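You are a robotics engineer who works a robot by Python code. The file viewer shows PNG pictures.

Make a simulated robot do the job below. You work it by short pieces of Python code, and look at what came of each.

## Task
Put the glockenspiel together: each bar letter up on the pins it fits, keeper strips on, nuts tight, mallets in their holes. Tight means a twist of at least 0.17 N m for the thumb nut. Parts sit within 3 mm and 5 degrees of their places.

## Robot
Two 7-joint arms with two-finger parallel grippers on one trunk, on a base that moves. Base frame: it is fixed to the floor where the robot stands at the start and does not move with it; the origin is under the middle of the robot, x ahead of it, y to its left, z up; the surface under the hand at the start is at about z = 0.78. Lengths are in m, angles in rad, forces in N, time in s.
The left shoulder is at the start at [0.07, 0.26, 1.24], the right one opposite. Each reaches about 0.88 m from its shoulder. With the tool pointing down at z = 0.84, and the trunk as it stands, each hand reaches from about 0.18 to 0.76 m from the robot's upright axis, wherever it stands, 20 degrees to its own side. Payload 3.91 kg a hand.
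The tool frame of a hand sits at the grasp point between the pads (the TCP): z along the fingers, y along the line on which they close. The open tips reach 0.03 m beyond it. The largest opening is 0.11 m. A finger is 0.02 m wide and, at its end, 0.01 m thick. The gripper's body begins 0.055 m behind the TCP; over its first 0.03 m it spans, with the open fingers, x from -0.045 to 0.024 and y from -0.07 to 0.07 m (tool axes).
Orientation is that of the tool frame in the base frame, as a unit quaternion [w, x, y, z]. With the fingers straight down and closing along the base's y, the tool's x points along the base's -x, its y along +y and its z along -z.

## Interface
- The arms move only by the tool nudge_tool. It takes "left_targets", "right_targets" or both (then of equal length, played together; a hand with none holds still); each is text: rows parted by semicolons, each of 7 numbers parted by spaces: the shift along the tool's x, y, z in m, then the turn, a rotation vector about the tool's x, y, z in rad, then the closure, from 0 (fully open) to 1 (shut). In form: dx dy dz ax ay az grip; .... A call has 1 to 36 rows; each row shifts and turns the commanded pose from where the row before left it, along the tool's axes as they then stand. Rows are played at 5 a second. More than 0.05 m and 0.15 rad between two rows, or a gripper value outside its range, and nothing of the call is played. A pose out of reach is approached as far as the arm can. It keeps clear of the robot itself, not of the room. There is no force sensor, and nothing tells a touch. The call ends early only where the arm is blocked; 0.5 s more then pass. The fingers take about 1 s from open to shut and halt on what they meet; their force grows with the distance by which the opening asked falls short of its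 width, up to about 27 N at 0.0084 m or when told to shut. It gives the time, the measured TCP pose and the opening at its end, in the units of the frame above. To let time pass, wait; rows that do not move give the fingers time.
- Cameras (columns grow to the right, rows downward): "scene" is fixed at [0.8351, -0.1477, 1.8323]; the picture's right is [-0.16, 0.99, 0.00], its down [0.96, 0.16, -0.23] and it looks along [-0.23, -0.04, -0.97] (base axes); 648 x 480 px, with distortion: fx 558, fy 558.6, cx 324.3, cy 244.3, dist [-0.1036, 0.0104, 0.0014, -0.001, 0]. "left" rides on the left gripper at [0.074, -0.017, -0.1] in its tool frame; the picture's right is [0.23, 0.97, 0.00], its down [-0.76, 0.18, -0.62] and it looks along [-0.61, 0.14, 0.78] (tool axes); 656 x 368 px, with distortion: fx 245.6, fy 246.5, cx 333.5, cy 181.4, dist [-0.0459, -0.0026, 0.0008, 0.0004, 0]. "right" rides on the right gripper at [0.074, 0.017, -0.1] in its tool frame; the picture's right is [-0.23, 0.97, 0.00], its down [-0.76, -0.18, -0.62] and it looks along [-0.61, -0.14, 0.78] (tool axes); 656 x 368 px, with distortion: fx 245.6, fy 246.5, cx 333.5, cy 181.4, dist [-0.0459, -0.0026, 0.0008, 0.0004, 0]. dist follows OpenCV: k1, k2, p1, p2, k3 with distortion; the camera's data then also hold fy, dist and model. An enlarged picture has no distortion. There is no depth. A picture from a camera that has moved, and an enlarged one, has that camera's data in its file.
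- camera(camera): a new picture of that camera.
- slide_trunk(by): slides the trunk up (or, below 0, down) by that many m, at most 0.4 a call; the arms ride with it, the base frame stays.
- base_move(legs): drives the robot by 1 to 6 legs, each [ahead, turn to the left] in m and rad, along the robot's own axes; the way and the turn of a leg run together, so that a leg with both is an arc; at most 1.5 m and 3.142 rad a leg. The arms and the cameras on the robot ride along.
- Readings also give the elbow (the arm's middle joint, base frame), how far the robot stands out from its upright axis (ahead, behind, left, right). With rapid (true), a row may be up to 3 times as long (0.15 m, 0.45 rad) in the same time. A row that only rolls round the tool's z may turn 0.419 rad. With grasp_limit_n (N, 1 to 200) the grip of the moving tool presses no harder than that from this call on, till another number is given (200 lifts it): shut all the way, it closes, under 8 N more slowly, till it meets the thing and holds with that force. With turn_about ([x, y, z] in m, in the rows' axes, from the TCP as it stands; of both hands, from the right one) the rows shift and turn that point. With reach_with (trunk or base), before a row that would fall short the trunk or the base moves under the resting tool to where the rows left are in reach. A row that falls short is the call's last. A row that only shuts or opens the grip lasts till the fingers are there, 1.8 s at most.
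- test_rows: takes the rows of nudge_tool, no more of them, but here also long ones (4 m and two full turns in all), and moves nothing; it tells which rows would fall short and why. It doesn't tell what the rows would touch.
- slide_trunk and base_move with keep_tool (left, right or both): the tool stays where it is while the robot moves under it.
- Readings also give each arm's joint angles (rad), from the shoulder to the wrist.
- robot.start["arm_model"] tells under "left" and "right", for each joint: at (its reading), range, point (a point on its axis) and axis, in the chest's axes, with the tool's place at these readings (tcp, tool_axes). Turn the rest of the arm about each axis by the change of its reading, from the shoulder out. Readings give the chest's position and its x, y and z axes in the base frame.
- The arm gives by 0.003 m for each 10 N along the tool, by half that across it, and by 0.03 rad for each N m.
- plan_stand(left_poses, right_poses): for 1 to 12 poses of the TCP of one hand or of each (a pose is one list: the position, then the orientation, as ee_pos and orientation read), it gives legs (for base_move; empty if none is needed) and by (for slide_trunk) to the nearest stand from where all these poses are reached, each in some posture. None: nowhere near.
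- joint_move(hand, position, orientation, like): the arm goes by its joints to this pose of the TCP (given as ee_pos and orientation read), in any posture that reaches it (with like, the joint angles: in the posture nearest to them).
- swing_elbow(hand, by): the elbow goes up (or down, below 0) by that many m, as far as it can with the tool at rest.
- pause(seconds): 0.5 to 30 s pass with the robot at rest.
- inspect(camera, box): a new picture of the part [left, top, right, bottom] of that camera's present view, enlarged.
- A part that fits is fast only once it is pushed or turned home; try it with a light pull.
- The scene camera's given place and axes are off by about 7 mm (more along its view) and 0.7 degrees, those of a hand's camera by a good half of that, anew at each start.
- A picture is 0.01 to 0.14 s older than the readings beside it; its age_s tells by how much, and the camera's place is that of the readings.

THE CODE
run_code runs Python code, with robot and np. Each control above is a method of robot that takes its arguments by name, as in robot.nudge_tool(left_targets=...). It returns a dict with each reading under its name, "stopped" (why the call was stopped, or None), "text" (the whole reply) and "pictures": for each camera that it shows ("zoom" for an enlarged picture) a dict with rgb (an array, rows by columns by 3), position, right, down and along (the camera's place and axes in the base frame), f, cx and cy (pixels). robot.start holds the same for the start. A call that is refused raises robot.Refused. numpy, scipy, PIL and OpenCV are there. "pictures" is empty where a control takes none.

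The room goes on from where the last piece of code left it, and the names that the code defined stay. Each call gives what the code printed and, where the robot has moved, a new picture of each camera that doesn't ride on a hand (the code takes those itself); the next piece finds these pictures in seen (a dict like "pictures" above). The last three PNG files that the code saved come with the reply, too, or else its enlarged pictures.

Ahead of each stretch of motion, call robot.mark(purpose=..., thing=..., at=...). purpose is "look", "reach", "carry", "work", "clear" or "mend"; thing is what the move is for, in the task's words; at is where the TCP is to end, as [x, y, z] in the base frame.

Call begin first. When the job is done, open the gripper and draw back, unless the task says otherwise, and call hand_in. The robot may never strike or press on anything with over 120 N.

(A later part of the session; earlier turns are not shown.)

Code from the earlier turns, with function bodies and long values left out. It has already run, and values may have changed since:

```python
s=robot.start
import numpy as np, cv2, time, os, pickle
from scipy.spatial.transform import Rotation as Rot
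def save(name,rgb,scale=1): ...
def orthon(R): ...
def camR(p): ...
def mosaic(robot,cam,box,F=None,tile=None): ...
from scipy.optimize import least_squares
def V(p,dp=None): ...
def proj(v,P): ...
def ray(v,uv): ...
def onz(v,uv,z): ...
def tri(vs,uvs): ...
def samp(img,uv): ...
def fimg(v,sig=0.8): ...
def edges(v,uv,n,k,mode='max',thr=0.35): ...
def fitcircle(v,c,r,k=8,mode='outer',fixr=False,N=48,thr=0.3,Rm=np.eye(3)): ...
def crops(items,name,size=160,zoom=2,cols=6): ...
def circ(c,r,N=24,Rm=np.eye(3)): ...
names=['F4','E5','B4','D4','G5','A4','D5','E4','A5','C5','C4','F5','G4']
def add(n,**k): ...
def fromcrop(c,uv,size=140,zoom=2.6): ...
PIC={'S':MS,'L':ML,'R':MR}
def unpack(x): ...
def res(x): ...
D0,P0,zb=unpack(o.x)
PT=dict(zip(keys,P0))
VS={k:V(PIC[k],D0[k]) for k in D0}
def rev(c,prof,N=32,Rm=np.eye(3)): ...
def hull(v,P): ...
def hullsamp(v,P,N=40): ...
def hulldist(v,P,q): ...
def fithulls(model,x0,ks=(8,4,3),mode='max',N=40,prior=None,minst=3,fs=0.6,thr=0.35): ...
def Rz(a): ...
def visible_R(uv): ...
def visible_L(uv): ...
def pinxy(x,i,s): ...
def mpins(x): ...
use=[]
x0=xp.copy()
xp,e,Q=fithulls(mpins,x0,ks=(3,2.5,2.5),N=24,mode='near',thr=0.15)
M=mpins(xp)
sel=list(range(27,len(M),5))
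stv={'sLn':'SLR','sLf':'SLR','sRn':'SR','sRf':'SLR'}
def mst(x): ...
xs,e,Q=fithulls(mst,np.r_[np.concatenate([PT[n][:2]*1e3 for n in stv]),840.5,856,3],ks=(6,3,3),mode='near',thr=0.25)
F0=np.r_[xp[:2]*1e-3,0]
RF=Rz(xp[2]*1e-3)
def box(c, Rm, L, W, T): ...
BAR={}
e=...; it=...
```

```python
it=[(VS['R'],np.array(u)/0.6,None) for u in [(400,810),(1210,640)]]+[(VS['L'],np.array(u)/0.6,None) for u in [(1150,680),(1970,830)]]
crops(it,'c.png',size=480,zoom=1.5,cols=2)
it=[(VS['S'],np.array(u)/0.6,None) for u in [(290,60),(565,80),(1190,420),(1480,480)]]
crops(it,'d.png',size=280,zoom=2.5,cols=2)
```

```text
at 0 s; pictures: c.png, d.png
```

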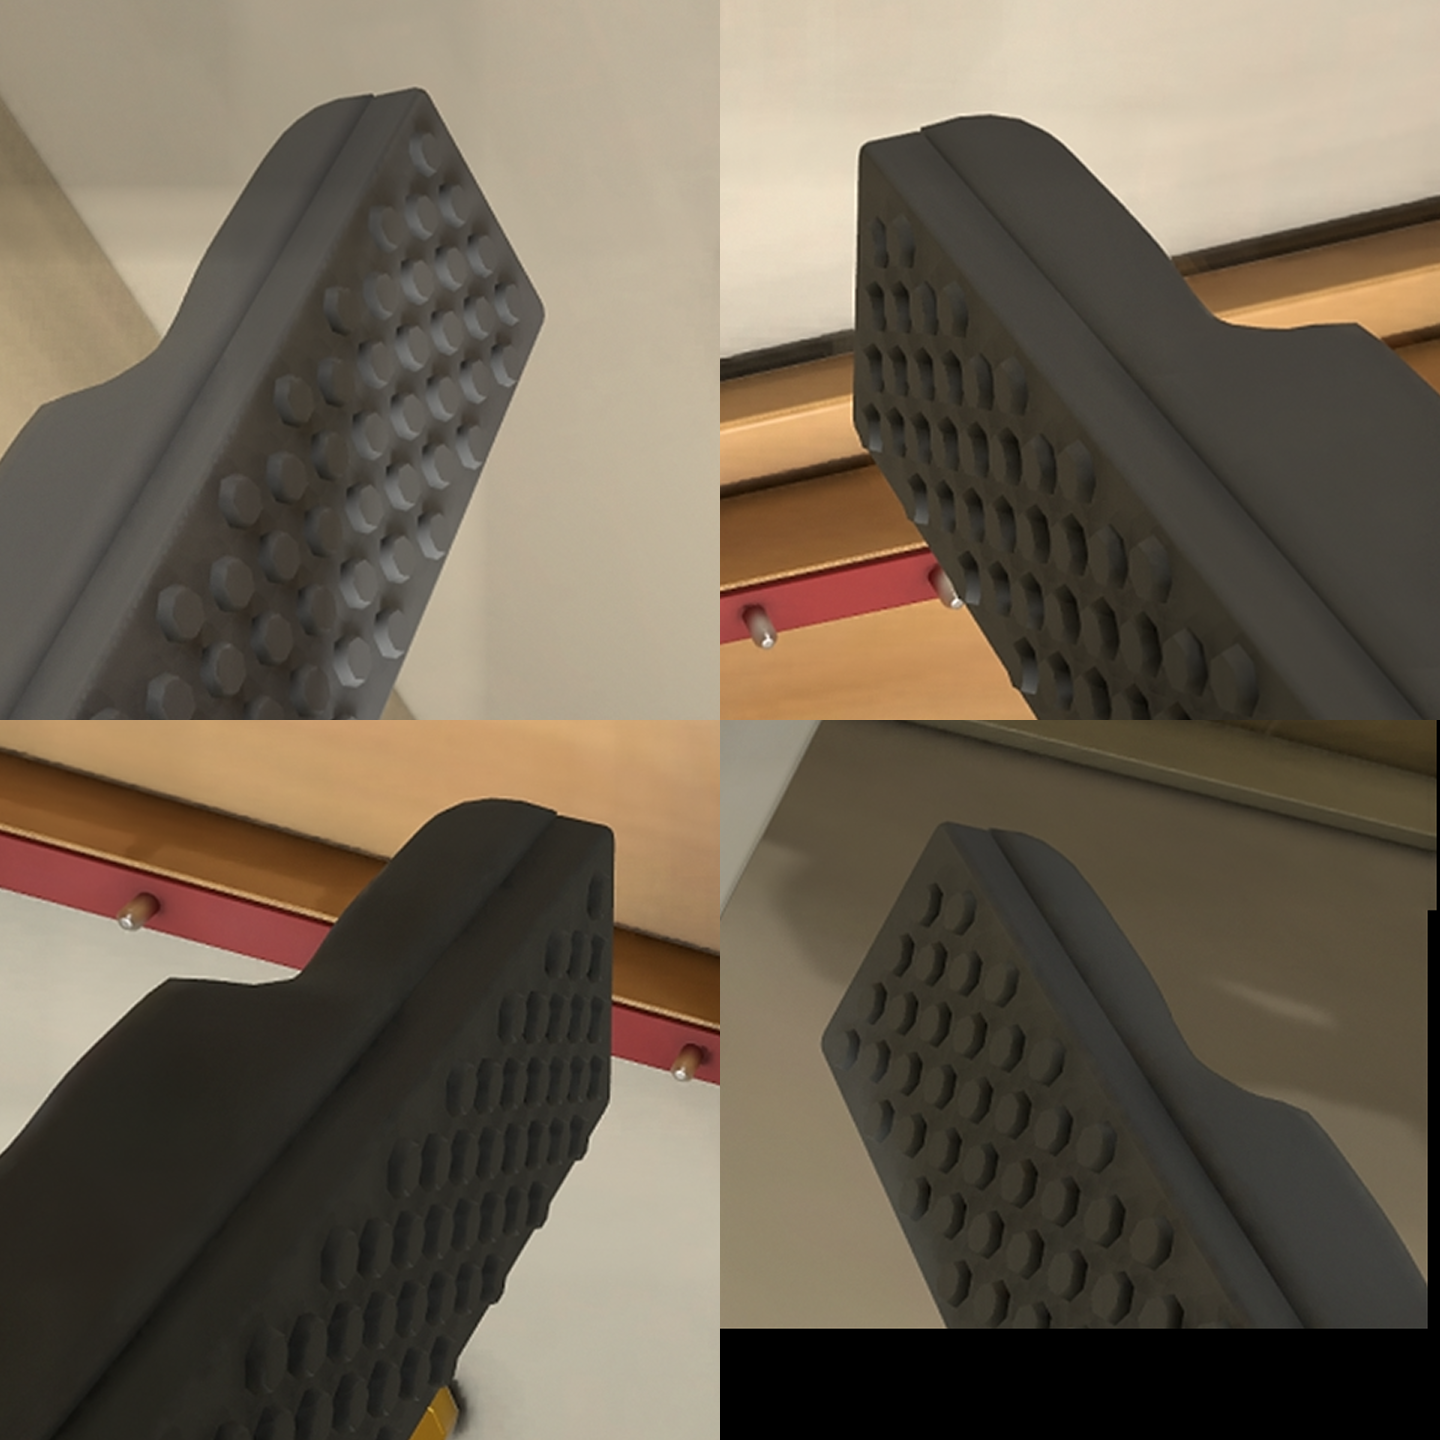

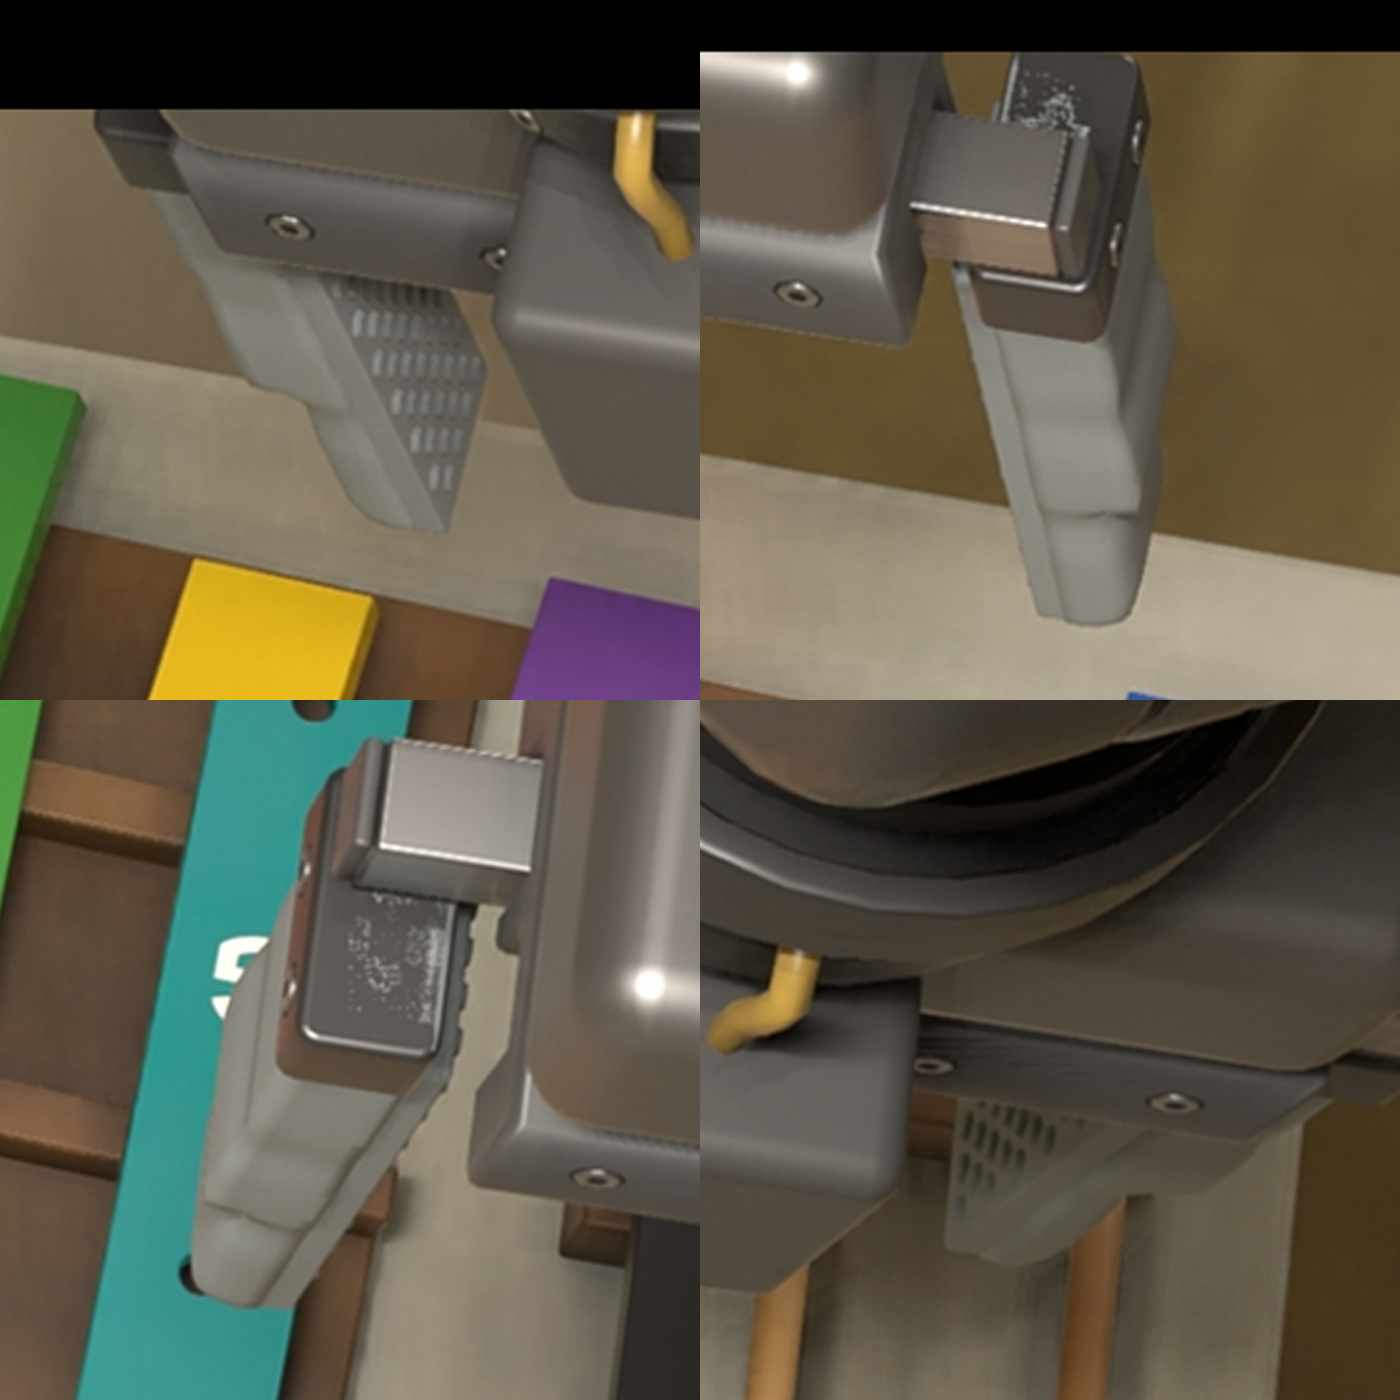

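```python
def Q2R(q): return Rot.from_quat([q[1],q[2],q[3],q[0]]).as_matrix()
def R2Q(R):
    q=Rot.from_matrix(R).as_quat();return [q[3],q[0],q[1],q[2]]
Rd=np.diag([-1.,1,-1])
for k,h in(('R','right'),('L','left')):
    Rt=Q2R(s[h+'_orientation']);pt=np.array(s[h+'_ee_pos']);v=V(PIC[k])
    print(h,'cam in tool',(v['t']-pt)@Rt,(Rt.T@v['R']).T)
def toolview(k,dp=None):
    h={'R':'right','L':'left'}[k];v=V(PIC[k],dp);v0=V(PIC[k]);Rt=Q2R(s[h+'_orientation'])
    t0=np.array([0.074,0.017 if k=='R' else -0.017,-0.1])
    v=dict(v);v['t']=t0+(v['t']-v0['t'])@Rt;v['R']=Rt.T@v['R'];return v
def onplane(v,uv,ax,val):
    d=ray(v,uv);return v['t']+d*((val-v['t'][ax])/d[...,ax])[...,None]
fc=lambda c,uv:fromcrop(c,uv,480,1.5)
for dp in(None,D0['R']):
    v=toolview('R',dp)
    print('R-',onplane(v,fc((400,810),[(424,87),(547,312)]),1,-0.0555)*1e3,'R+',onplane(v,fc((1210,640),[(142,143),(135,440)]),1,0.0555)*1e3)
v=toolview('R',D0['R'])
print(onplane(v,fc((1210,640),[(142,143),(202,128),(240,117),(275,114),(305,120),(330,135),(380,185),(440,245),(480,305),(510,325),(635,325)]),0,0.010)*1e3)
for dp in(None,D0['L']):
    v=toolview('L',dp)
    print('L-',onplane(v,fc((1150,680),[(613,110),(610,385)]),1,-0.0555)*1e3,'L+',onplane(v,fc((1970,830),[(225,102),(100,325)]),1,0.0555)*1e3)
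F0=np.r_[xp[:2]*1e-3,0]
def inF(P): return (P-F0)@RF*1e3
v=VS['S']
print('blockL',inF(onz(v,np.array([(1030,628),(1077,635),(1039,881),(991,873)])/0.6,0.8407)))
print('blockR',inF(onz(v,np.array([(193,522),(239,529),(203,672),(157,664)])/0.6,0.8407)))
print('blockM',inF(onz(v,np.array([(1133,674),(1187,683),(1160,880),(1106,871)])/0.6,0.8341)))
zt=0.7833
print('table',onz(v,np.array([(93,38),(1340,255),(1535,505),(1467,1215),(0,1098),(800,1210)])/0.6,zt))
print('corner',tri([VS['S'],VS['R']],[np.array((1527,560))/0.6,np.array((2080,665))/0.6]))
print('nuts',onz(v,np.array([(605,1124),(777,1073),(985,1023),(1149,1151)])/0.6,0.7953))
print('strip near hole',onz(v,np.array((1305,203))/0.6,0.8043))
```

```text
right cam in tool [ 0.0729  0.0164 -0.0998] [[-0.2263  0.9741  0.0003]
 [-0.7628 -0.177  -0.622 ]
 [-0.6058 -0.141   0.783 ]]
left cam in tool [ 0.0738 -0.0174 -0.1021] [[ 0.2277  0.9737  0.0007]
 [-0.7607  0.1783 -0.6241]
 [-0.6078  0.1415  0.7814]]
R- [[ 10.1491 -55.5     28.3888]
 [ -9.503  -55.5     28.5156]] R+ [[14.5873 55.5    19.5729]
 [-4.8234 55.5    19.5538]]
R- [[ 11.645  -55.5     30.2005]
 [ -7.9694 -55.5     30.1307]] R+ [[16.1202 55.5    21.1419]
 [-3.3339 55.5    21.2022]]
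[[10.     59.3627 33.2985]
 [10.     63.0189 33.5964]
 [10.     65.393  33.9814]
 [10.     67.2515 33.4016]
 [10.     68.4328 31.8072]
 [10.     68.9396 29.2538]
 [10.     69.0226 22.0632]
 [10.     69.1133 14.204 ]
 [10.     68.3719  7.4489]
 [10.     68.8166  5.0224]
 [10.     73.7762  2.8135]]
L- [[  8.7282 -55.5     41.7808]
 [-11.7142 -55.5     41.6547]] L+ [[14.4288 55.5    28.5477]
 [-4.5829 55.5    28.9799]]
L- [[ 10.6343 -55.5     33.5389]
 [ -9.1014 -55.5     33.5781]] L+ [[12.7469 55.5    28.6985]
 [-6.6172 55.5    29.039 ]]
blockL [[-61.5857 201.8081 840.7   ]
 [-62.4038 225.6291 840.7   ]
 [ 62.2566 225.839  840.7   ]
 [ 62.755  202.1457 840.7   ]]
blockR [[ -37.2552 -226.0754  840.7   ]
 [ -38.0075 -202.1526  840.7   ]
 [  37.0315 -201.5316  840.7   ]
 [  37.3349 -225.174   840.7   ]]
blockM [[-49.2759 257.1443 834.1   ]
 [-49.7443 284.5654 834.1   ]
 [ 50.1439 285.0526 834.1   ]
 [ 50.6975 258.2651 834.1   ]]
table [[ 0.3493 -0.6277  0.7833]
 [ 0.364   0.0905  0.7833]
 [ 0.4907  0.209   0.7833]
 [ 0.8628  0.2036  0.7833]
 [ 0.9272 -0.5307  0.7833]
 [ 0.9146 -0.1246  0.7833]]
corner [0.6077 0.1137 0.901 ]
nuts [[ 0.8893 -0.227   0.7953]
 [ 0.8511 -0.1467  0.7953]
 [ 0.81   -0.0475  0.7953]
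 [ 0.858   0.0414  0.7953]]
strip near hole [0.3461 0.0637 0.8043]
at 0 s; pictures: none, as the robot has not moved
```

```python
lib4='''
def Q2R(q): return Rot.from_quat([q[1],q[2],q[3],q[0]]).as_matrix()
def R2Q(R):
    q=Rot.from_matrix(R).as_quat();return [float(q[3]),float(q[0]),float(q[1]),float(q[2])]
def down(yaw): # tool pointing down, tool x (camera side) at this azimuth
    return Rz(yaw)@np.diag([1.,-1,-1])
def fk(h,q,chest=(0,0,1.2403),hd=0.0,pts=False):
    m=AM[h];R=np.eye(3);t=np.zeros(3);P=[]
    for i in range(7):
        ax=np.array(m['axis'][i]);ax/=np.linalg.norm(ax);p=np.array(m['point'][i]);P.append(R@p+t)
        Ri=Rot.from_rotvec(ax*(q[i]-m['at'][i])).as_matrix();t=t+R@(p-Ri@p);R=R@Ri
    B=Rz(hd);p=B@(R@np.array(m['tcp'])+t)+chest;Rt=B@R@orthon(np.array(m['tool_axes']).T)
    return (p,Rt,np.array(P)@B.T+chest) if pts else (p,Rt)
def ik(h,p,R,q0,chest=(0,0,1.2403),hd=0.0,w=0.002):
    rg=np.array(AM[h]['range']);q0=np.clip(q0,rg[:,0]+.011,rg[:,1]-.011)
    def f(q):
        a,b=fk(h,q,chest,hd);return np.r_[a-p,0.3*Rot.from_matrix(R.T@b).as_rotvec(),w*(q-q0)]
    o=least_squares(f,q0,bounds=(rg[:,0]+.006,rg[:,1]-.006));return o.x,np.linalg.norm(o.fun[:6])
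'''
open('lib4.py','w').write(lib4); exec(lib4)
AM=s['arm_model']
for h in('left','right'): print(fk(h,s[h+'_joint angles'])[0],s[h+'_ee_pos'])
q0=np.array(s['right_joint angles']);qf=q0.copy();qf[6]-=np.pi
for n in('F4','G5','E4','C4','G4'):
    for yaw,qq in((np.pi,q0),(0,qf)):
        q,e=ik('right',BAR[n]['c']+[0,0,0.027],down(yaw+BAR[n]['yaw']),qq);print(n,yaw,q.round(2),round(e*1e3,1))
for i in(0,6,12):
    for yaw,qq in((np.pi,q0),(0,qf)):
        for dz in(0.03,0.08):
            q,e=ik('right',F0+RF@[0,(i-6)*0.031,0.834+dz],down(yaw),qq);print(i,yaw,q.round(2),round(e*1e3,1))
P=[list(BAR[n]['c']+[0,0,0.027])+R2Q(down(0)) for n in('F4','G4')]+[list(F0+RF@[0,(i-6)*0.031,0.864])+R2Q(down(0)) for i in(0,12)]
print(robot.plan_stand(right_poses=[[float(a) for a in p] for p in P]))
```

```text
[0.5896 0.0286 1.0921] [0.5894, 0.0283, 1.0912]
[ 0.4686 -0.3601  1.0516] [0.4681, -0.3602, 1.0496]
F4 3.141592653589793 [ 1.59  1.16 -2.18  1.54 -0.98  0.03  2.02] 0.0
F4 0 [ 1.59  1.16 -2.18  1.54 -0.98  0.03 -1.12] 0.0
G5 3.141592653589793 [ 1.51  0.89 -2.05  1.85 -1.08 -0.17  2.56] 0.0
G5 0 [ 1.51  0.89 -2.05  1.85 -1.08 -0.17 -0.58] 0.0
E4 3.141592653589793 [ 1.47  0.56 -1.97  1.86 -1.16 -0.21  2.91] 0.0
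E4 0 [ 1.47  0.56 -1.97  1.86 -1.16 -0.21 -0.23] 0.0
C4 3.141592653589793 [ 1.26  0.24 -1.62  1.62 -1.46 -0.3   3.  ] 5.0
C4 0 [ 1.45  0.2  -1.92  1.68 -1.21 -0.16 -0.03] 0.0
G4 3.141592653589793 [ 1.27 -0.01 -1.62  1.36 -1.46 -0.28  3.  ] 4.1
G4 0 [ 1.44 -0.05 -1.91  1.45 -1.22 -0.09 -0.01] 0.0
0 3.141592653589793 [ 1.55  0.37 -2.56  0.6  -0.83  0.74  2.12] 0.2
0 3.141592653589793 [ 1.67  0.4  -2.56  0.73 -0.89  0.73  2.12] 0.1
0 0 [ 1.55  0.37 -2.56  0.61 -0.83  0.74 -1.02] 0.2
0 0 [ 1.67  0.4  -2.56  0.73 -0.89  0.73 -1.03] 0.1
6 3.141592653589793 [ 1.57  0.18 -2.32  0.79 -0.99  0.5   2.34] 0.1
6 3.141592653589793 [ 1.66  0.21 -2.26  0.87 -1.08  0.48  2.32] 0.1
6 0 [ 1.57  0.18 -2.32  0.79 -0.99  0.5  -0.8 ] 0.1
6 0 [ 1.66  0.21 -2.26  0.87 -1.08  0.48 -0.82] 0.1
12 3.141592653589793 [ 1.48 -0.27 -2.56  0.42 -0.94  0.79  2.58] 3.0
12 3.141592653589793 [ 1.64 -0.23 -2.56  0.65 -0.87  0.79  2.71] 0.2
12 0 [ 1.48 -0.27 -2.56  0.42 -0.94  0.79 -0.56] 2.9
12 0 [ 1.64 -0.23 -2.56  0.65 -0.87  0.79 -0.43] 0.2
{'stopped': None, 'text': 'legs: [[0.075, 0.0], [0.0, 0.262]]\nby: 0.0', 'legs': [[0.075, 0.0], [0.0, 0.262]], 'by': 0.0, 'pictures': {}}
at 0 s; pictures: scene
```

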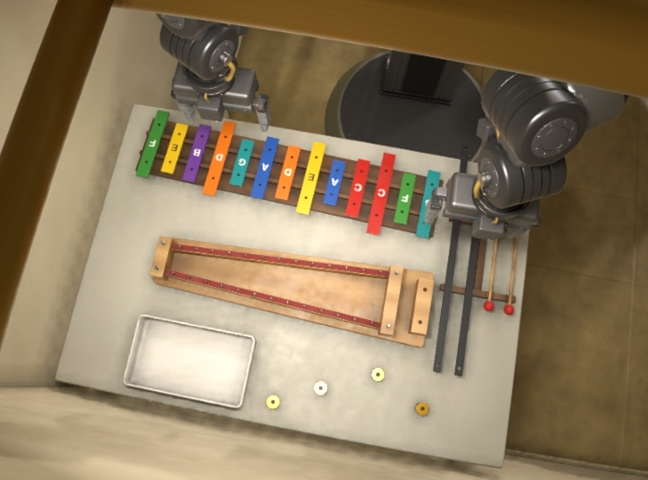

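```python
MB=mosaic(robot,'scene',[200,0,560,170],tile=(162,120));save('c.png',np.clip(255*(MB['rgb']/255.)**0.55,0,255))
vb=V(MB,D0['S']);print(MB['rgb'].shape)
for z_ in(0,0.15,0.3,0.6,0.78): print(z_,proj(vb,[[0,0,z_],[0.1,0,z_],[0.284,0,z_],[0,-0.284,z_]]).round(0).tolist())
```

```text
(722, 1508, 3)
0 [[827.0, 631.0], [812.0, 736.0], [784.0, 937.0], [510.0, 582.0]]
0.15 [[852.0, 557.0], [837.0, 669.0], [806.0, 884.0], [510.0, 504.0]]
0.3 [[882.0, 469.0], [865.0, 590.0], [833.0, 823.0], [510.0, 413.0]]
0.6 [[961.0, 239.0], [942.0, 382.0], [905.0, 659.0], [510.0, 172.0]]
0.78 [[1026.0, 48.0], [1005.0, 208.0], [965.0, 521.0], [510.0, -27.0]]
at 0 s; pictures: c.png
```

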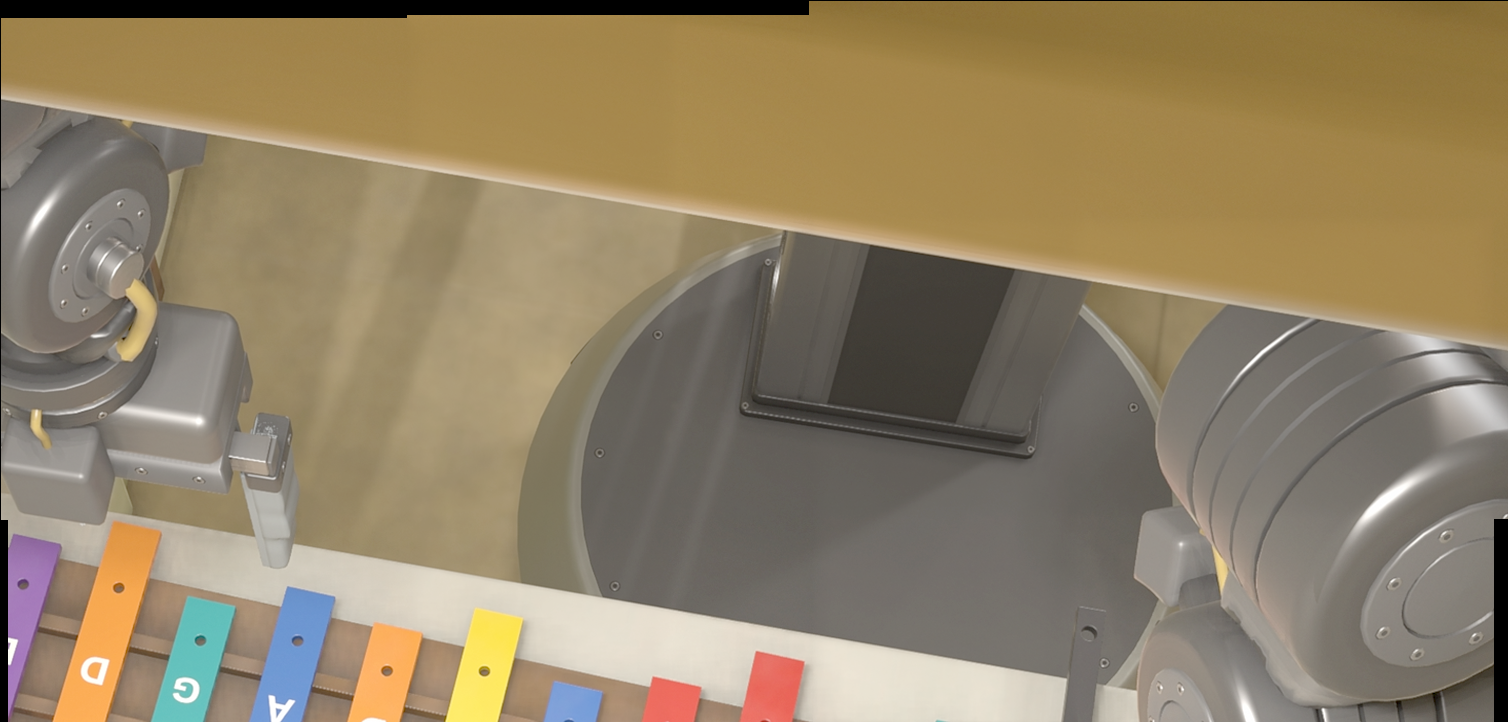

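```python
print('leg',onz(vb,np.array([[131.,505],[127,480]]),0.0), 'wall',onz(VS['L'],np.array([[1880,652],[2110,708]])/0.6,0.0))
rgR=np.array(AM['right']['range'])
def best(p,R,ch,hd,h='right'):
    # posture with the largest margin to the joint limits
    rg=np.array(AM[h]['range']);mid=rg.mean(1);half=(rg[:,1]-rg[:,0])/2
    def f(q):
        a,b=fk(h,q,ch,hd);m=(half-abs(q-mid));return np.r_[(a-p)*30,10*Rot.from_matrix(R.T@b).as_rotvec(),0.3*np.maximum(0,0.5-m)[:6],0.01*(q-np.array([1.5,0.7,-2,1.5,-1,0,0]))]
    o=least_squares(f,[1.5,0.7,-2,1.5,-1,0,0],bounds=(rg[:,0],rg[:,1]));q=o.x
    return q,np.linalg.norm(o.fun[:3])/30,(half-abs(q-mid))[:6].min(),fk(h,q,ch,hd,True)[2][3]
W={'F4':(0.438,-0.558,0.832),'G5':(0.45,-0.371,0.9),'A5':(0.462,-0.184,0.9),'G4':(0.474,0.003,0.832),'s0':(0.669,-0.446,0.86),'s12':(0.752,-0.076,0.86),'strip':(0.56,0.105,0.83),'sRf':(0.692,-0.475,0.88),'n0':(0.889,-0.227,0.815),'n3':(0.858,0.041,0.815),'mal':(0.62,0.18,0.83)}
for d,th in((0.075,0.3),(0.078,0.5),(0.08,0.7),(0.085,0.9)):
    ch=np.array([d*np.sin(th)/th,d*(1-np.cos(th))/th,1.2403]);print('stand',d,th,ch)
    for n,p in W.items():
        q,e,m,el=best(np.array(p),down(0),ch,th);print('  ',n,q.round(2),'err',round(e*1e3,1),'marg',round(m,2),'elbow',el.round(2))
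```

```text
leg [[-0.0178 -0.6305  0.    ]
 [-0.0412 -0.639   0.    ]] wall [[0.9655 0.5762 0.    ]
 [0.9697 0.9561 0.    ]]
stand 0.075 0.3 [0.0739 0.0112 1.2403]
   F4 [ 1.27  1.83 -1.97  1.83 -0.88 -0.09 -1.31] err 0.0 marg 0.59 elbow [ 0.26 -0.59  1.25]
   G5 [-0.63  2.07 -0.33  2.39 -0.54 -0.31 -0.54] err 0.1 marg 0.12 elbow [ 0.44 -0.5   1.36]
   A5 [ 1.72  0.79 -2.23  2.51 -1.14 -0.36  0.33] err 0.2 marg 0.0 elbow [ 0.56 -0.37  1.26]
   G4 [ 1.55  0.22 -2.15  2.07 -1.05 -0.28  0.5 ] err 0.0 marg 0.41 elbow [ 0.59 -0.16  1.22]
   s0 [ 1.62  1.23 -2.11  1.41 -1.08  0.09 -1.07] err 0.0 marg 0.38 elbow [ 0.47 -0.5   1.23]
   s12 [ 1.59  0.39 -2.13  1.15 -1.06  0.23 -0.45] err 0.0 marg 0.41 elbow [ 0.6  -0.23  1.23]
   strip [ 1.55  0.05 -2.11  1.54 -1.03 -0.01  0.23] err 0.0 marg 0.44 elbow [ 0.58 -0.1   1.22]
   sRf [ 1.66  1.2  -2.13  1.25 -1.13  0.18 -1.19] err 0.0 marg 0.34 elbow [ 0.47 -0.5   1.24]
   n0 [ 1.36  0.31 -2.57  0.29 -0.75  0.83 -0.76] err 29.7 marg 0.0 elbow [ 0.58 -0.21  1.14]
   n3 [ 1.39 -0.07 -2.57  0.32 -0.79  0.76 -0.41] err 44.5 marg 0.0 elbow [ 0.55 -0.07  1.15]
   mal [ 1.49 -0.17 -2.12  0.98 -1.08  0.22 -0.04] err 0.1 marg 0.23 elbow [ 0.54 -0.02  1.2 ]
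stand 0.078 0.5 [0.0748 0.0191 1.2403]
   F4 [ 0.87  1.99 -2.07  1.81 -0.41  0.04 -1.3 ] err 0.0 marg 0.5 elbow [ 0.34 -0.54  1.31]
   G5 [ 0.06  2.   -1.2   2.41 -0.42 -0.34 -0.76] err 0.1 marg 0.1 elbow [ 0.43 -0.49  1.37]
   A5 [ 1.86  1.06 -2.57  2.51 -0.96 -0.43  0.15] err 28.3 marg 0.0 elbow [ 0.59 -0.36  1.27]
   G4 [ 1.52  0.45 -2.18  2.26 -1.09 -0.42  0.65] err 0.1 marg 0.25 elbow [ 0.64 -0.13  1.2 ]
   s0 [-0.37  1.66 -0.24  1.52 -0.97  0.11 -1.08] err 0.0 marg 0.5 elbow [ 0.47 -0.49  1.25]
   s12 [ 1.62  0.76 -2.12  1.45 -1.06  0.1  -0.37] err 0.0 marg 0.41 elbow [ 0.63 -0.25  1.24]
   strip [ 1.56  0.32 -2.12  1.8  -1.03 -0.13  0.37] err 0.0 marg 0.44 elbow [ 0.63 -0.08  1.22]
   sRf [ 1.68  1.56 -2.07  1.32 -1.19  0.1  -1.29] err 0.1 marg 0.27 elbow [ 0.47 -0.49  1.23]
   n0 [ 1.34  0.56 -2.57  0.34 -0.73  0.88 -0.77] err 1.3 marg 0.0 elbow [ 0.63 -0.19  1.14]
   n3 [ 1.38  0.15 -2.57  0.33 -0.82  0.81 -0.44] err 7.7 marg 0.0 elbow [ 0.6  -0.04  1.14]
   mal [ 1.54  0.16 -2.12  1.37 -1.03  0.08  0.17] err 0.0 marg 0.44 elbow [ 0.61 -0.02  1.21]
stand 0.08 0.7 [0.0736 0.0269 1.2403]
   F4 [ 1.3   2.32 -2.32  1.67 -0.62  0.1  -1.54] err 0.1 marg 0.25 elbow [ 0.3  -0.5   1.28]
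   G5 [ 0.19  2.08 -1.83  2.36  0.03 -0.28 -1.01] err 0.1 marg 0.16 elbow [ 0.49 -0.41  1.4 ]
   A5 [-0.95  2.18 -0.5   2.51 -0.03 -0.54 -0.32] err 39.1 marg 0.0 elbow [ 0.64 -0.25  1.34]
   G4 [ 1.46  0.69 -2.21  2.42 -1.12 -0.58  0.76] err 0.2 marg 0.09 elbow [ 0.67 -0.1   1.19]
   s0 [ 1.23  1.86 -1.88  1.52 -0.94  0.13 -1.19] err 0.0 marg 0.53 elbow [ 0.47 -0.46  1.26]
   s12 [ 1.64  1.12 -2.12  1.64 -1.08 -0.   -0.36] err 0.0 marg 0.39 elbow [ 0.65 -0.26  1.24]
   strip [ 1.54  0.61 -2.13  2.01 -1.05 -0.26  0.47] err 0.0 marg 0.42 elbow [ 0.67 -0.07  1.21]
   sRf [ 1.11  1.83 -1.76  1.36 -0.97  0.24 -1.28] err 0.0 marg 0.5 elbow [ 0.49 -0.45  1.27]
   n0 [ 1.32  0.97 -2.09  0.57 -1.    0.5  -1.08] err 0.0 marg 0.46 elbow [ 0.66 -0.21  1.17]
   n3 [ 1.43  0.6  -2.11  0.74 -1.04  0.36 -0.61] err 0.0 marg 0.43 elbow [ 0.66 -0.07  1.18]
   mal [ 1.56  0.47 -2.11  1.65 -1.02 -0.05  0.29] err 0.0 marg 0.44 elbow [ 0.66 -0.02  1.22]
stand 0.085 0.9 [0.074  0.0357 1.2403]
   F4 [ 1.41  2.57 -2.38  1.46 -0.69  0.22 -1.73] err 0.1 marg 0.0 elbow [ 0.31 -0.45  1.27]
   G5 [-0.46  1.81 -2.07  2.24  0.96 -0.18 -1.11] err 0.1 marg 0.28 elbow [ 0.62 -0.29  1.3 ]
   A5 [ 0.02  1.92 -1.59  2.51 -0.01 -0.54 -0.67] err 36.7 marg 0.0 elbow [ 0.61 -0.3   1.34]
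   G4 [ 1.54  0.85 -2.57  2.51 -0.82 -0.77  0.68] err 6.7 marg 0.0 elbow [ 0.7  -0.04  1.21]
   s0 [ 1.18  2.08 -2.11  1.46 -0.71  0.27 -1.22] err 0.0 marg 0.46 elbow [ 0.49 -0.41  1.29]
   s12 [ 1.63  1.49 -2.08  1.76 -1.13 -0.08 -0.42] err 0.1 marg 0.34 elbow [ 0.65 -0.26  1.23]
   strip [ 1.5   0.91 -2.13  2.2  -1.07 -0.38  0.53] err 0.1 marg 0.32 elbow [ 0.7  -0.05  1.21]
   sRf [ 1.17  2.05 -2.07  1.29 -0.76  0.39 -1.31] err 0.0 marg 0.5 elbow [ 0.51 -0.4   1.29]
   n0 [ 1.26  1.34 -2.07  0.81 -0.89  0.46 -1.02] err 0.0 marg 0.5 elbow [ 0.67 -0.21  1.19]
   n3 [ 1.45  1.02 -2.08  1.09 -0.99  0.21 -0.52] err 0.0 marg 0.48 elbow [ 0.7  -0.09  1.2 ]
   mal [ 1.55  0.8  -2.11  1.87 -1.04 -0.17  0.36] err 0.0 marg 0.43 elbow [ 0.69 -0.01  1.22]
at 0 s; pictures: none, as the robot has not moved
```

```python
z=robot.inspect(camera='scene',box=[160,0,300,125])['pictures']['zoom'];save('c.png',np.clip(255*(z['rgb']/255.)**0.6,0,255),1.5)
zw=V(z,D0['S'])
im=s['pictures']['scene']['rgb'];save('d.png',np.clip(255*(im/255.)**0.7,0,255),2)
z2=robot.inspect(camera='right',box=[0,0,328,368])['pictures']['zoom'];save('e.png',z2['rgb'],1.5)
```

```text
at 0 s; pictures: c.png, d.png, e.png
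```

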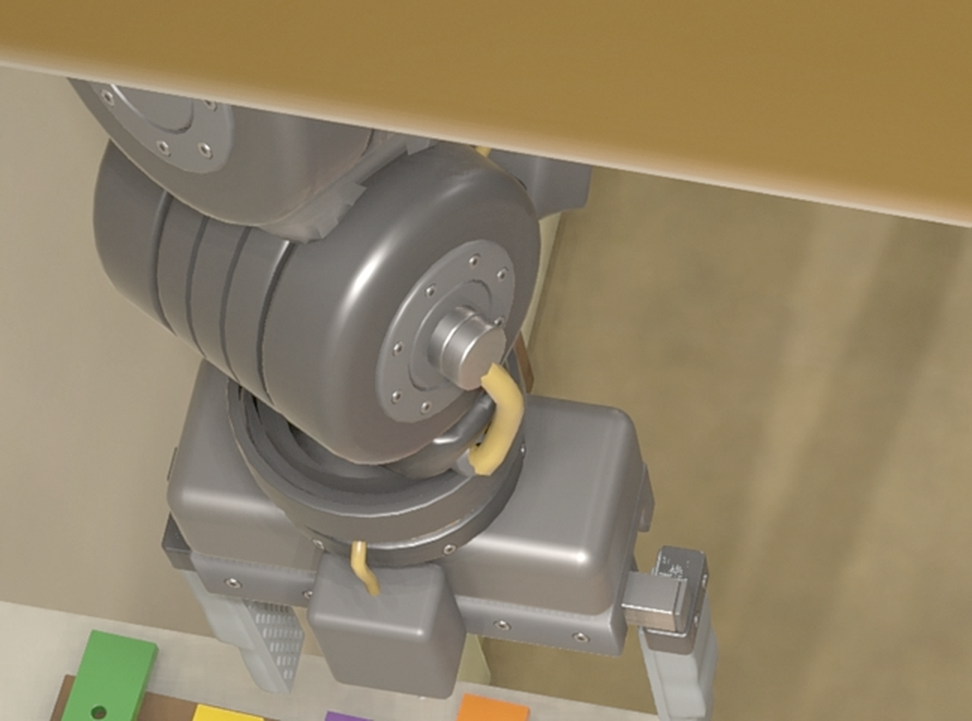

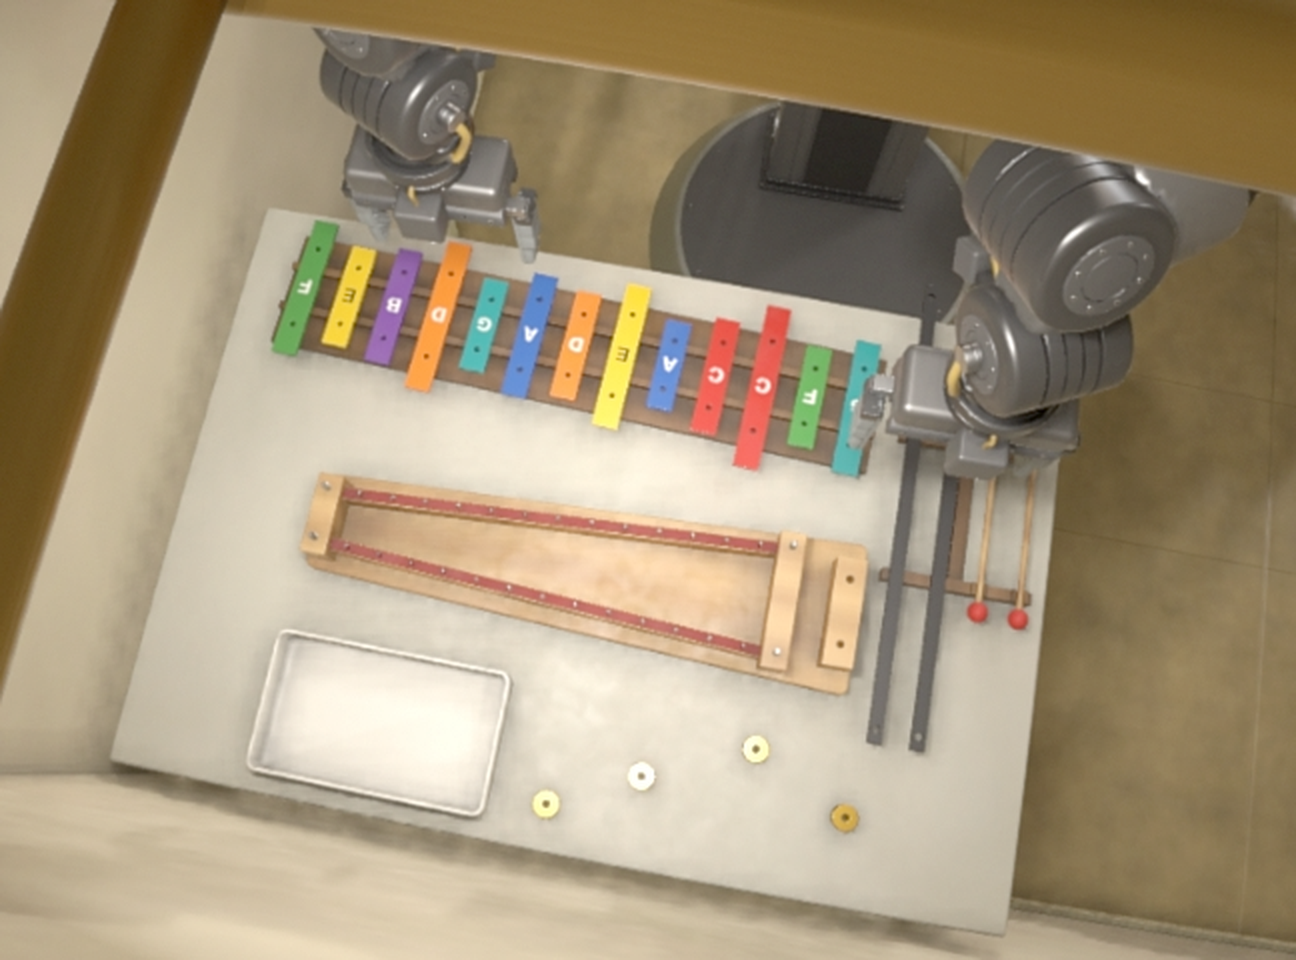

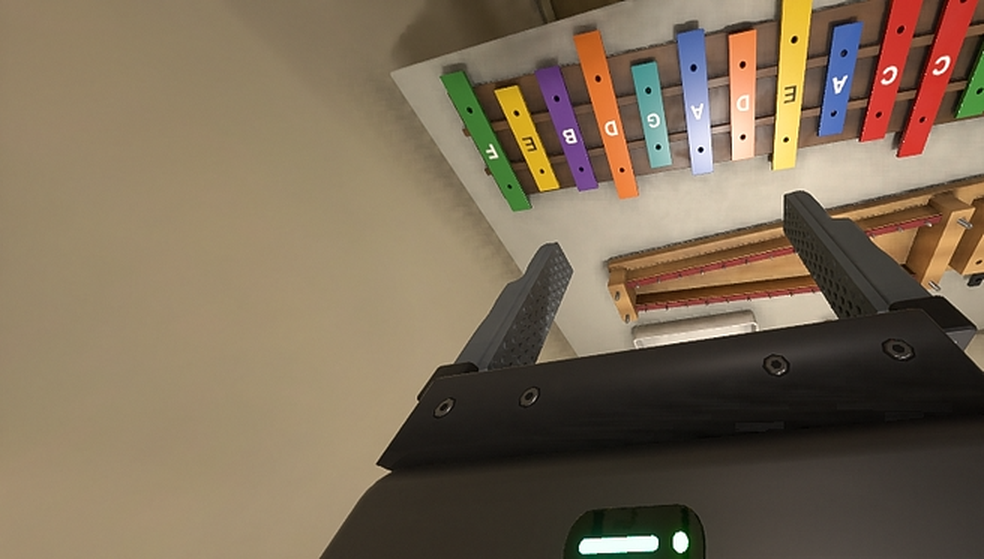

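```python
print('skirting foot',onz(zw,np.array([[558,215],[528,335],[490,680]])/1.5,0.0))
print('skirting top',onz(zw,np.array([[540,225],[462,660]])/1.5,0.1))
z3=robot.inspect(camera='scene',box=[0,320,140,424])['pictures']['zoom'];save('c.png',z3['rgb'],1.5)
z4=robot.inspect(camera='right',box=[140,0,280,78])['pictures']['zoom'];save('d.png',np.clip(255*(z4['rgb']/255.)**0.5,0,255),1.5)
v3=V(z3,D0['S']);v4=V(z4,D0['R'])
```

```text
skirting foot [[-0.3586 -0.6528  0.    ]
 [-0.2652 -0.6545 -0.    ]
 [-0.0125 -0.6282 -0.    ]]
skirting top [[-0.2843 -0.6351  0.1   ]
 [ 0.0235 -0.6217  0.1   ]]
at 0 s; pictures: c.png, d.png
```

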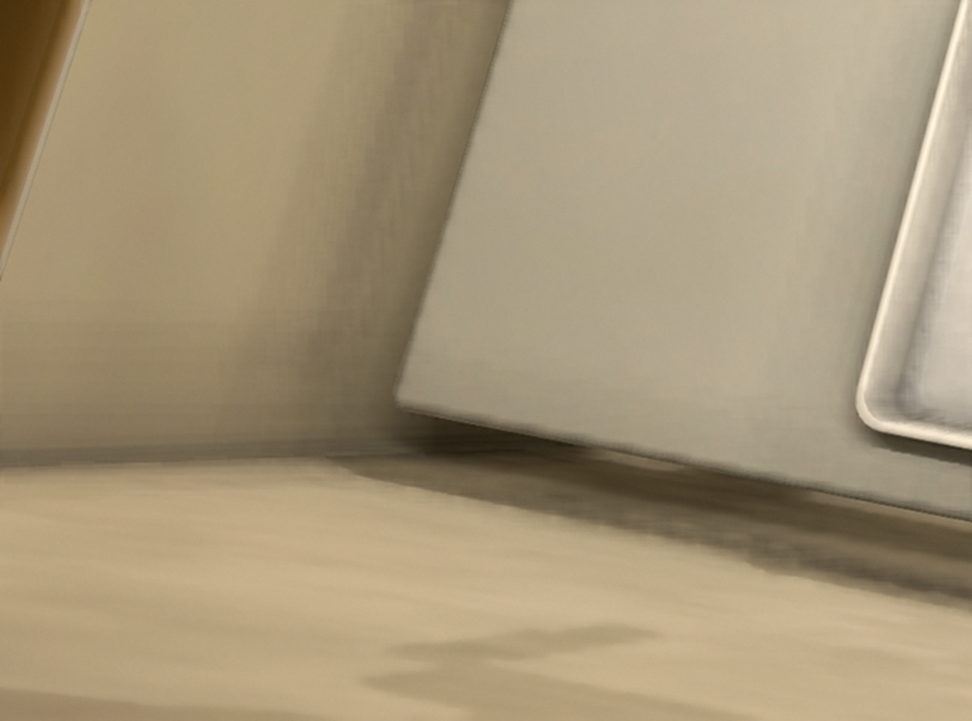

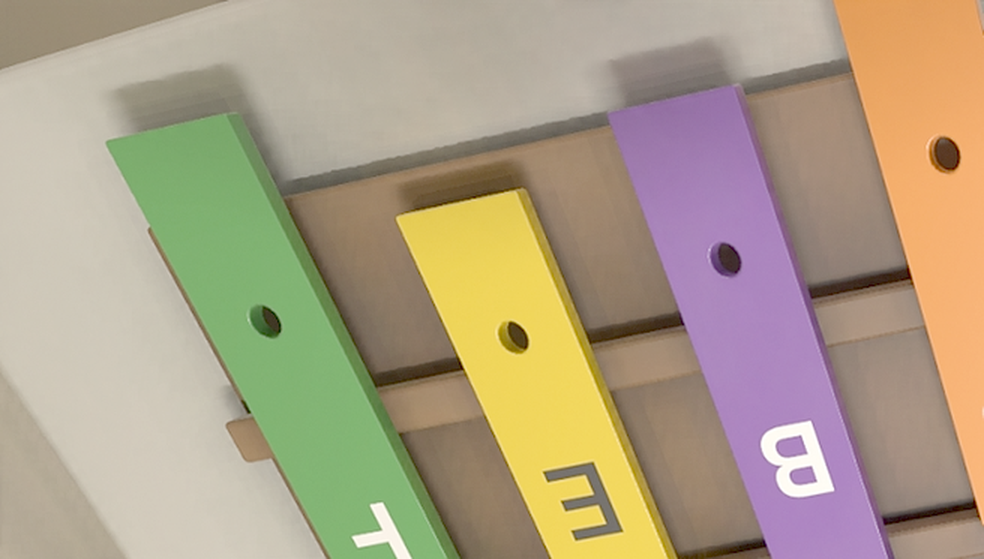

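```python
d_=ray(v3,np.array([100,462])/1.5);print('corner',v3['t']+d_*(0.96-v3['t'][0])/d_[0])
W={'F4':(0.438,-0.558,0.832),'G5':(0.45,-0.371,0.85),'D5':(0.456,-0.277,0.85),'A5':(0.462,-0.184,0.85),'C4n':(0.394,-0.086,0.85),'G4':(0.474,0.003,0.832),'s0':(0.669,-0.446,0.86),'s11':(0.676,-0.105,0.86),'s12f':(0.752,-0.076,0.86),'strip':(0.56,0.105,0.83),'stripT':(0.709,-0.26,0.87)}
for d,th,dz in((0.07,0.0,0),(0.06,0.15,0),(0.04,0.25,0),(0.06,0.15,0.04)):
    ch=np.array([d*np.sinc(th/np.pi),d*th/2,1.2403+dz]);print('stand',d,th,ch)
    for n,p in W.items():
        q,e,m,el=best(np.array(p),down(0),ch,th);print('  ',n,q.round(2),'err',round(e*1e3,1),'marg',round(m,2),'elbow',el.round(2))
r=robot.test_rows(right_targets='0.03 -0.198 0.2 0 0 0 0.5; 0 0 0 0 0 -3.14 0.5');print(r['text'])
r=robot.test_rows(right_targets='0.0 0.22 0.2 0 0 -3.14 0.5; 0.28 0 0 0 0 0 0.5');print(r['text'])
```

```text
corner [ 0.96   -0.7574  0.7114]
stand 0.07 0.0 [0.07   0.     1.2403]
   F4 [ 1.53  1.35 -2.08  1.76 -1.03 -0.1  -1.19] err 0.0 marg 0.44 elbow [ 0.25 -0.62  1.22]
   G5 [ 1.58  0.99 -2.13  2.13 -1.09 -0.28 -0.5 ] err 0.1 marg 0.38 elbow [ 0.37 -0.56  1.23]
   D5 [ 1.58  0.7  -2.15  2.18 -1.08 -0.3  -0.17] err 0.1 marg 0.34 elbow [ 0.45 -0.48  1.23]
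   A5 [ 1.6   0.4  -2.15  2.13 -1.06 -0.27  0.08] err 0.1 marg 0.39 elbow [ 0.5  -0.38  1.23]
   C4n [ 1.59  0.04 -2.16  2.2  -1.07 -0.32  0.51] err 0.1 marg 0.31 elbow [ 0.52 -0.25  1.23]
   G4 [ 1.55 -0.1  -2.09  1.74 -1.06 -0.11  0.25] err 0.1 marg 0.3 elbow [ 0.51 -0.2   1.22]
   s0 [ 1.58  0.67 -2.13  1.09 -1.07  0.25 -1.08] err 0.0 marg 0.4 elbow [ 0.45 -0.47  1.23]
   s11 [ 1.58  0.05 -2.14  1.12 -1.06  0.25 -0.45] err 0.0 marg 0.41 elbow [ 0.52 -0.25  1.23]
   s12f [ 1.47 -0.27 -2.57  0.41 -0.92  0.79 -0.55] err 5.4 marg 0.0 elbow [ 0.5  -0.14  1.18]
   strip [ 1.48 -0.38 -2.1   1.04 -1.1   0.17 -0.09] err 0.2 marg 0.02 elbow [ 0.48 -0.1   1.19]
   stripT [ 1.59  0.31 -2.15  1.06 -1.07  0.29 -0.76] err 0.0 marg 0.39 elbow [ 0.51 -0.35  1.23]
stand 0.06 0.15 [0.0598 0.0045 1.2403]
   F4 [ 1.31  1.58 -1.87  1.78 -1.01 -0.11 -1.25] err 0.0 marg 0.45 elbow [ 0.25 -0.61  1.22]
   G5 [ 1.56  1.23 -2.12  2.2  -1.1  -0.32 -0.53] err 0.1 marg 0.32 elbow [ 0.37 -0.56  1.22]
   D5 [ 1.56  0.92 -2.15  2.26 -1.1  -0.36 -0.17] err 0.1 marg 0.25 elbow [ 0.46 -0.49  1.22]
   A5 [ 1.58  0.6  -2.16  2.23 -1.08 -0.34  0.12] err 0.1 marg 0.28 elbow [ 0.52 -0.38  1.23]
   C4n [ 1.58  0.18 -2.2   2.31 -1.08 -0.4   0.6 ] err 0.1 marg 0.2 elbow [ 0.55 -0.23  1.22]
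   G4 [ 1.56  0.07 -2.13  1.87 -1.04 -0.17  0.34] err 0.0 marg 0.43 elbow [ 0.54 -0.18  1.22]
   s0 [ 1.59  0.92 -2.12  1.22 -1.07  0.19 -1.07] err 0.0 marg 0.4 elbow [ 0.46 -0.49  1.23]
   s11 [ 1.6   0.29 -2.13  1.32 -1.04  0.16 -0.36] err 0.0 marg 0.42 elbow [ 0.55 -0.27  1.24]
   s12f [ 1.51  0.03 -2.19  0.64 -1.11  0.45 -0.68] err 0.1 marg 0.35 elbow [ 0.54 -0.17  1.2 ]
   strip [ 1.52 -0.16 -2.09  1.26 -1.06  0.1   0.04] err 0.1 marg 0.24 elbow [ 0.52 -0.1   1.21]
   stripT [ 1.62  0.56 -2.14  1.24 -1.07  0.21 -0.7 ] err 0.0 marg 0.4 elbow [ 0.52 -0.37  1.24]
stand 0.04 0.25 [0.0396 0.005  1.2403]
   F4 [ 1.32  1.68 -1.93  1.76 -0.97 -0.08 -1.27] err 0.0 marg 0.5 elbow [ 0.25 -0.6   1.23]
   G5 [ 1.55  1.37 -2.1   2.19 -1.11 -0.31 -0.58] err 0.1 marg 0.32 elbow [ 0.36 -0.56  1.22]
   D5 [ 1.56  1.07 -2.14  2.27 -1.11 -0.37 -0.21] err 0.1 marg 0.25 elbow [ 0.45 -0.49  1.22]
   A5 [ 1.57  0.74 -2.16  2.25 -1.09 -0.35  0.1 ] err 0.1 marg 0.26 elbow [ 0.52 -0.39  1.22]
   C4n [ 1.57  0.31 -2.2   2.34 -1.09 -0.43  0.6 ] err 0.1 marg 0.17 elbow [ 0.55 -0.23  1.22]
   G4 [ 1.56  0.19 -2.13  1.91 -1.03 -0.19  0.35] err 0.0 marg 0.43 elbow [ 0.55 -0.18  1.22]
   s0 [ 1.59  1.04 -2.12  1.21 -1.07  0.19 -1.1 ] err 0.0 marg 0.39 elbow [ 0.46 -0.48  1.23]
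   s11 [ 1.61  0.43 -2.13  1.35 -1.05  0.14 -0.37] err 0.0 marg 0.42 elbow [ 0.55 -0.27  1.24]
   s12f [ 1.52  0.18 -2.17  0.73 -1.1   0.4  -0.66] err 0.0 marg 0.36 elbow [ 0.55 -0.18  1.21]
   strip [ 1.53 -0.03 -2.1   1.33 -1.04  0.09  0.07] err 0.0 marg 0.37 elbow [ 0.53 -0.1   1.21]
   stripT [ 1.62  0.7  -2.14  1.26 -1.07  0.19 -0.72] err 0.0 marg 0.4 elbow [ 0.52 -0.37  1.24]
stand 0.06 0.15 [0.0598 0.0045 1.2803]
   F4 [ 1.34  1.51 -2.07  1.71 -0.85 -0.11 -1.25] err 0.0 marg 0.5 elbow [ 0.27 -0.61  1.25]
   G5 [ 1.41  1.2  -2.08  2.11 -1.01 -0.37 -0.61] err 0.0 marg 0.41 elbow [ 0.37 -0.56  1.24]
   D5 [ 1.43  0.91 -2.12  2.17 -1.05 -0.43 -0.26] err 0.1 marg 0.35 elbow [ 0.46 -0.48  1.23]
   A5 [ 1.46  0.6  -2.14  2.14 -1.06 -0.4   0.03] err 0.1 marg 0.38 elbow [ 0.52 -0.38  1.23]
   C4n [ 1.46  0.21 -2.2   2.21 -1.09 -0.47  0.51] err 0.1 marg 0.3 elbow [ 0.54 -0.24  1.22]
   G4 [ 1.45  0.07 -2.13  1.78 -1.04 -0.23  0.26] err 0.0 marg 0.43 elbow [ 0.54 -0.19  1.22]
   s0 [ 1.48  0.89 -2.09  1.14 -1.01  0.18 -1.1 ] err 0.0 marg 0.46 elbow [ 0.46 -0.48  1.24]
   s11 [ 1.51  0.28 -2.11  1.23 -1.02  0.12 -0.42] err 0.0 marg 0.44 elbow [ 0.54 -0.26  1.24]
   s12f [ 1.42 -0.04 -2.28  0.48 -1.05  0.51 -0.71] err 0.5 marg 0.29 elbow [ 0.53 -0.15  1.2 ]
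   strip [ 1.41 -0.18 -2.09  1.15 -1.06  0.05 -0.04] err 0.1 marg 0.22 elbow [ 0.51 -0.1   1.21]
   stripT [ 1.52  0.54 -2.11  1.16 -1.03  0.18 -0.74] err 0.0 marg 0.44 elbow [ 0.53 -0.36  1.25]
every row is in reach
right hand would fall short: row 2 (row 2: joint 3 at its end (1 is at the shoulder); short by 0.06 m and 0.0 rad; the last pose is in reach with the trunk moved by -0.15 m; with reach_with the robot looks for a place from which the rows are in reach)
at 0 s; pictures: scene
```

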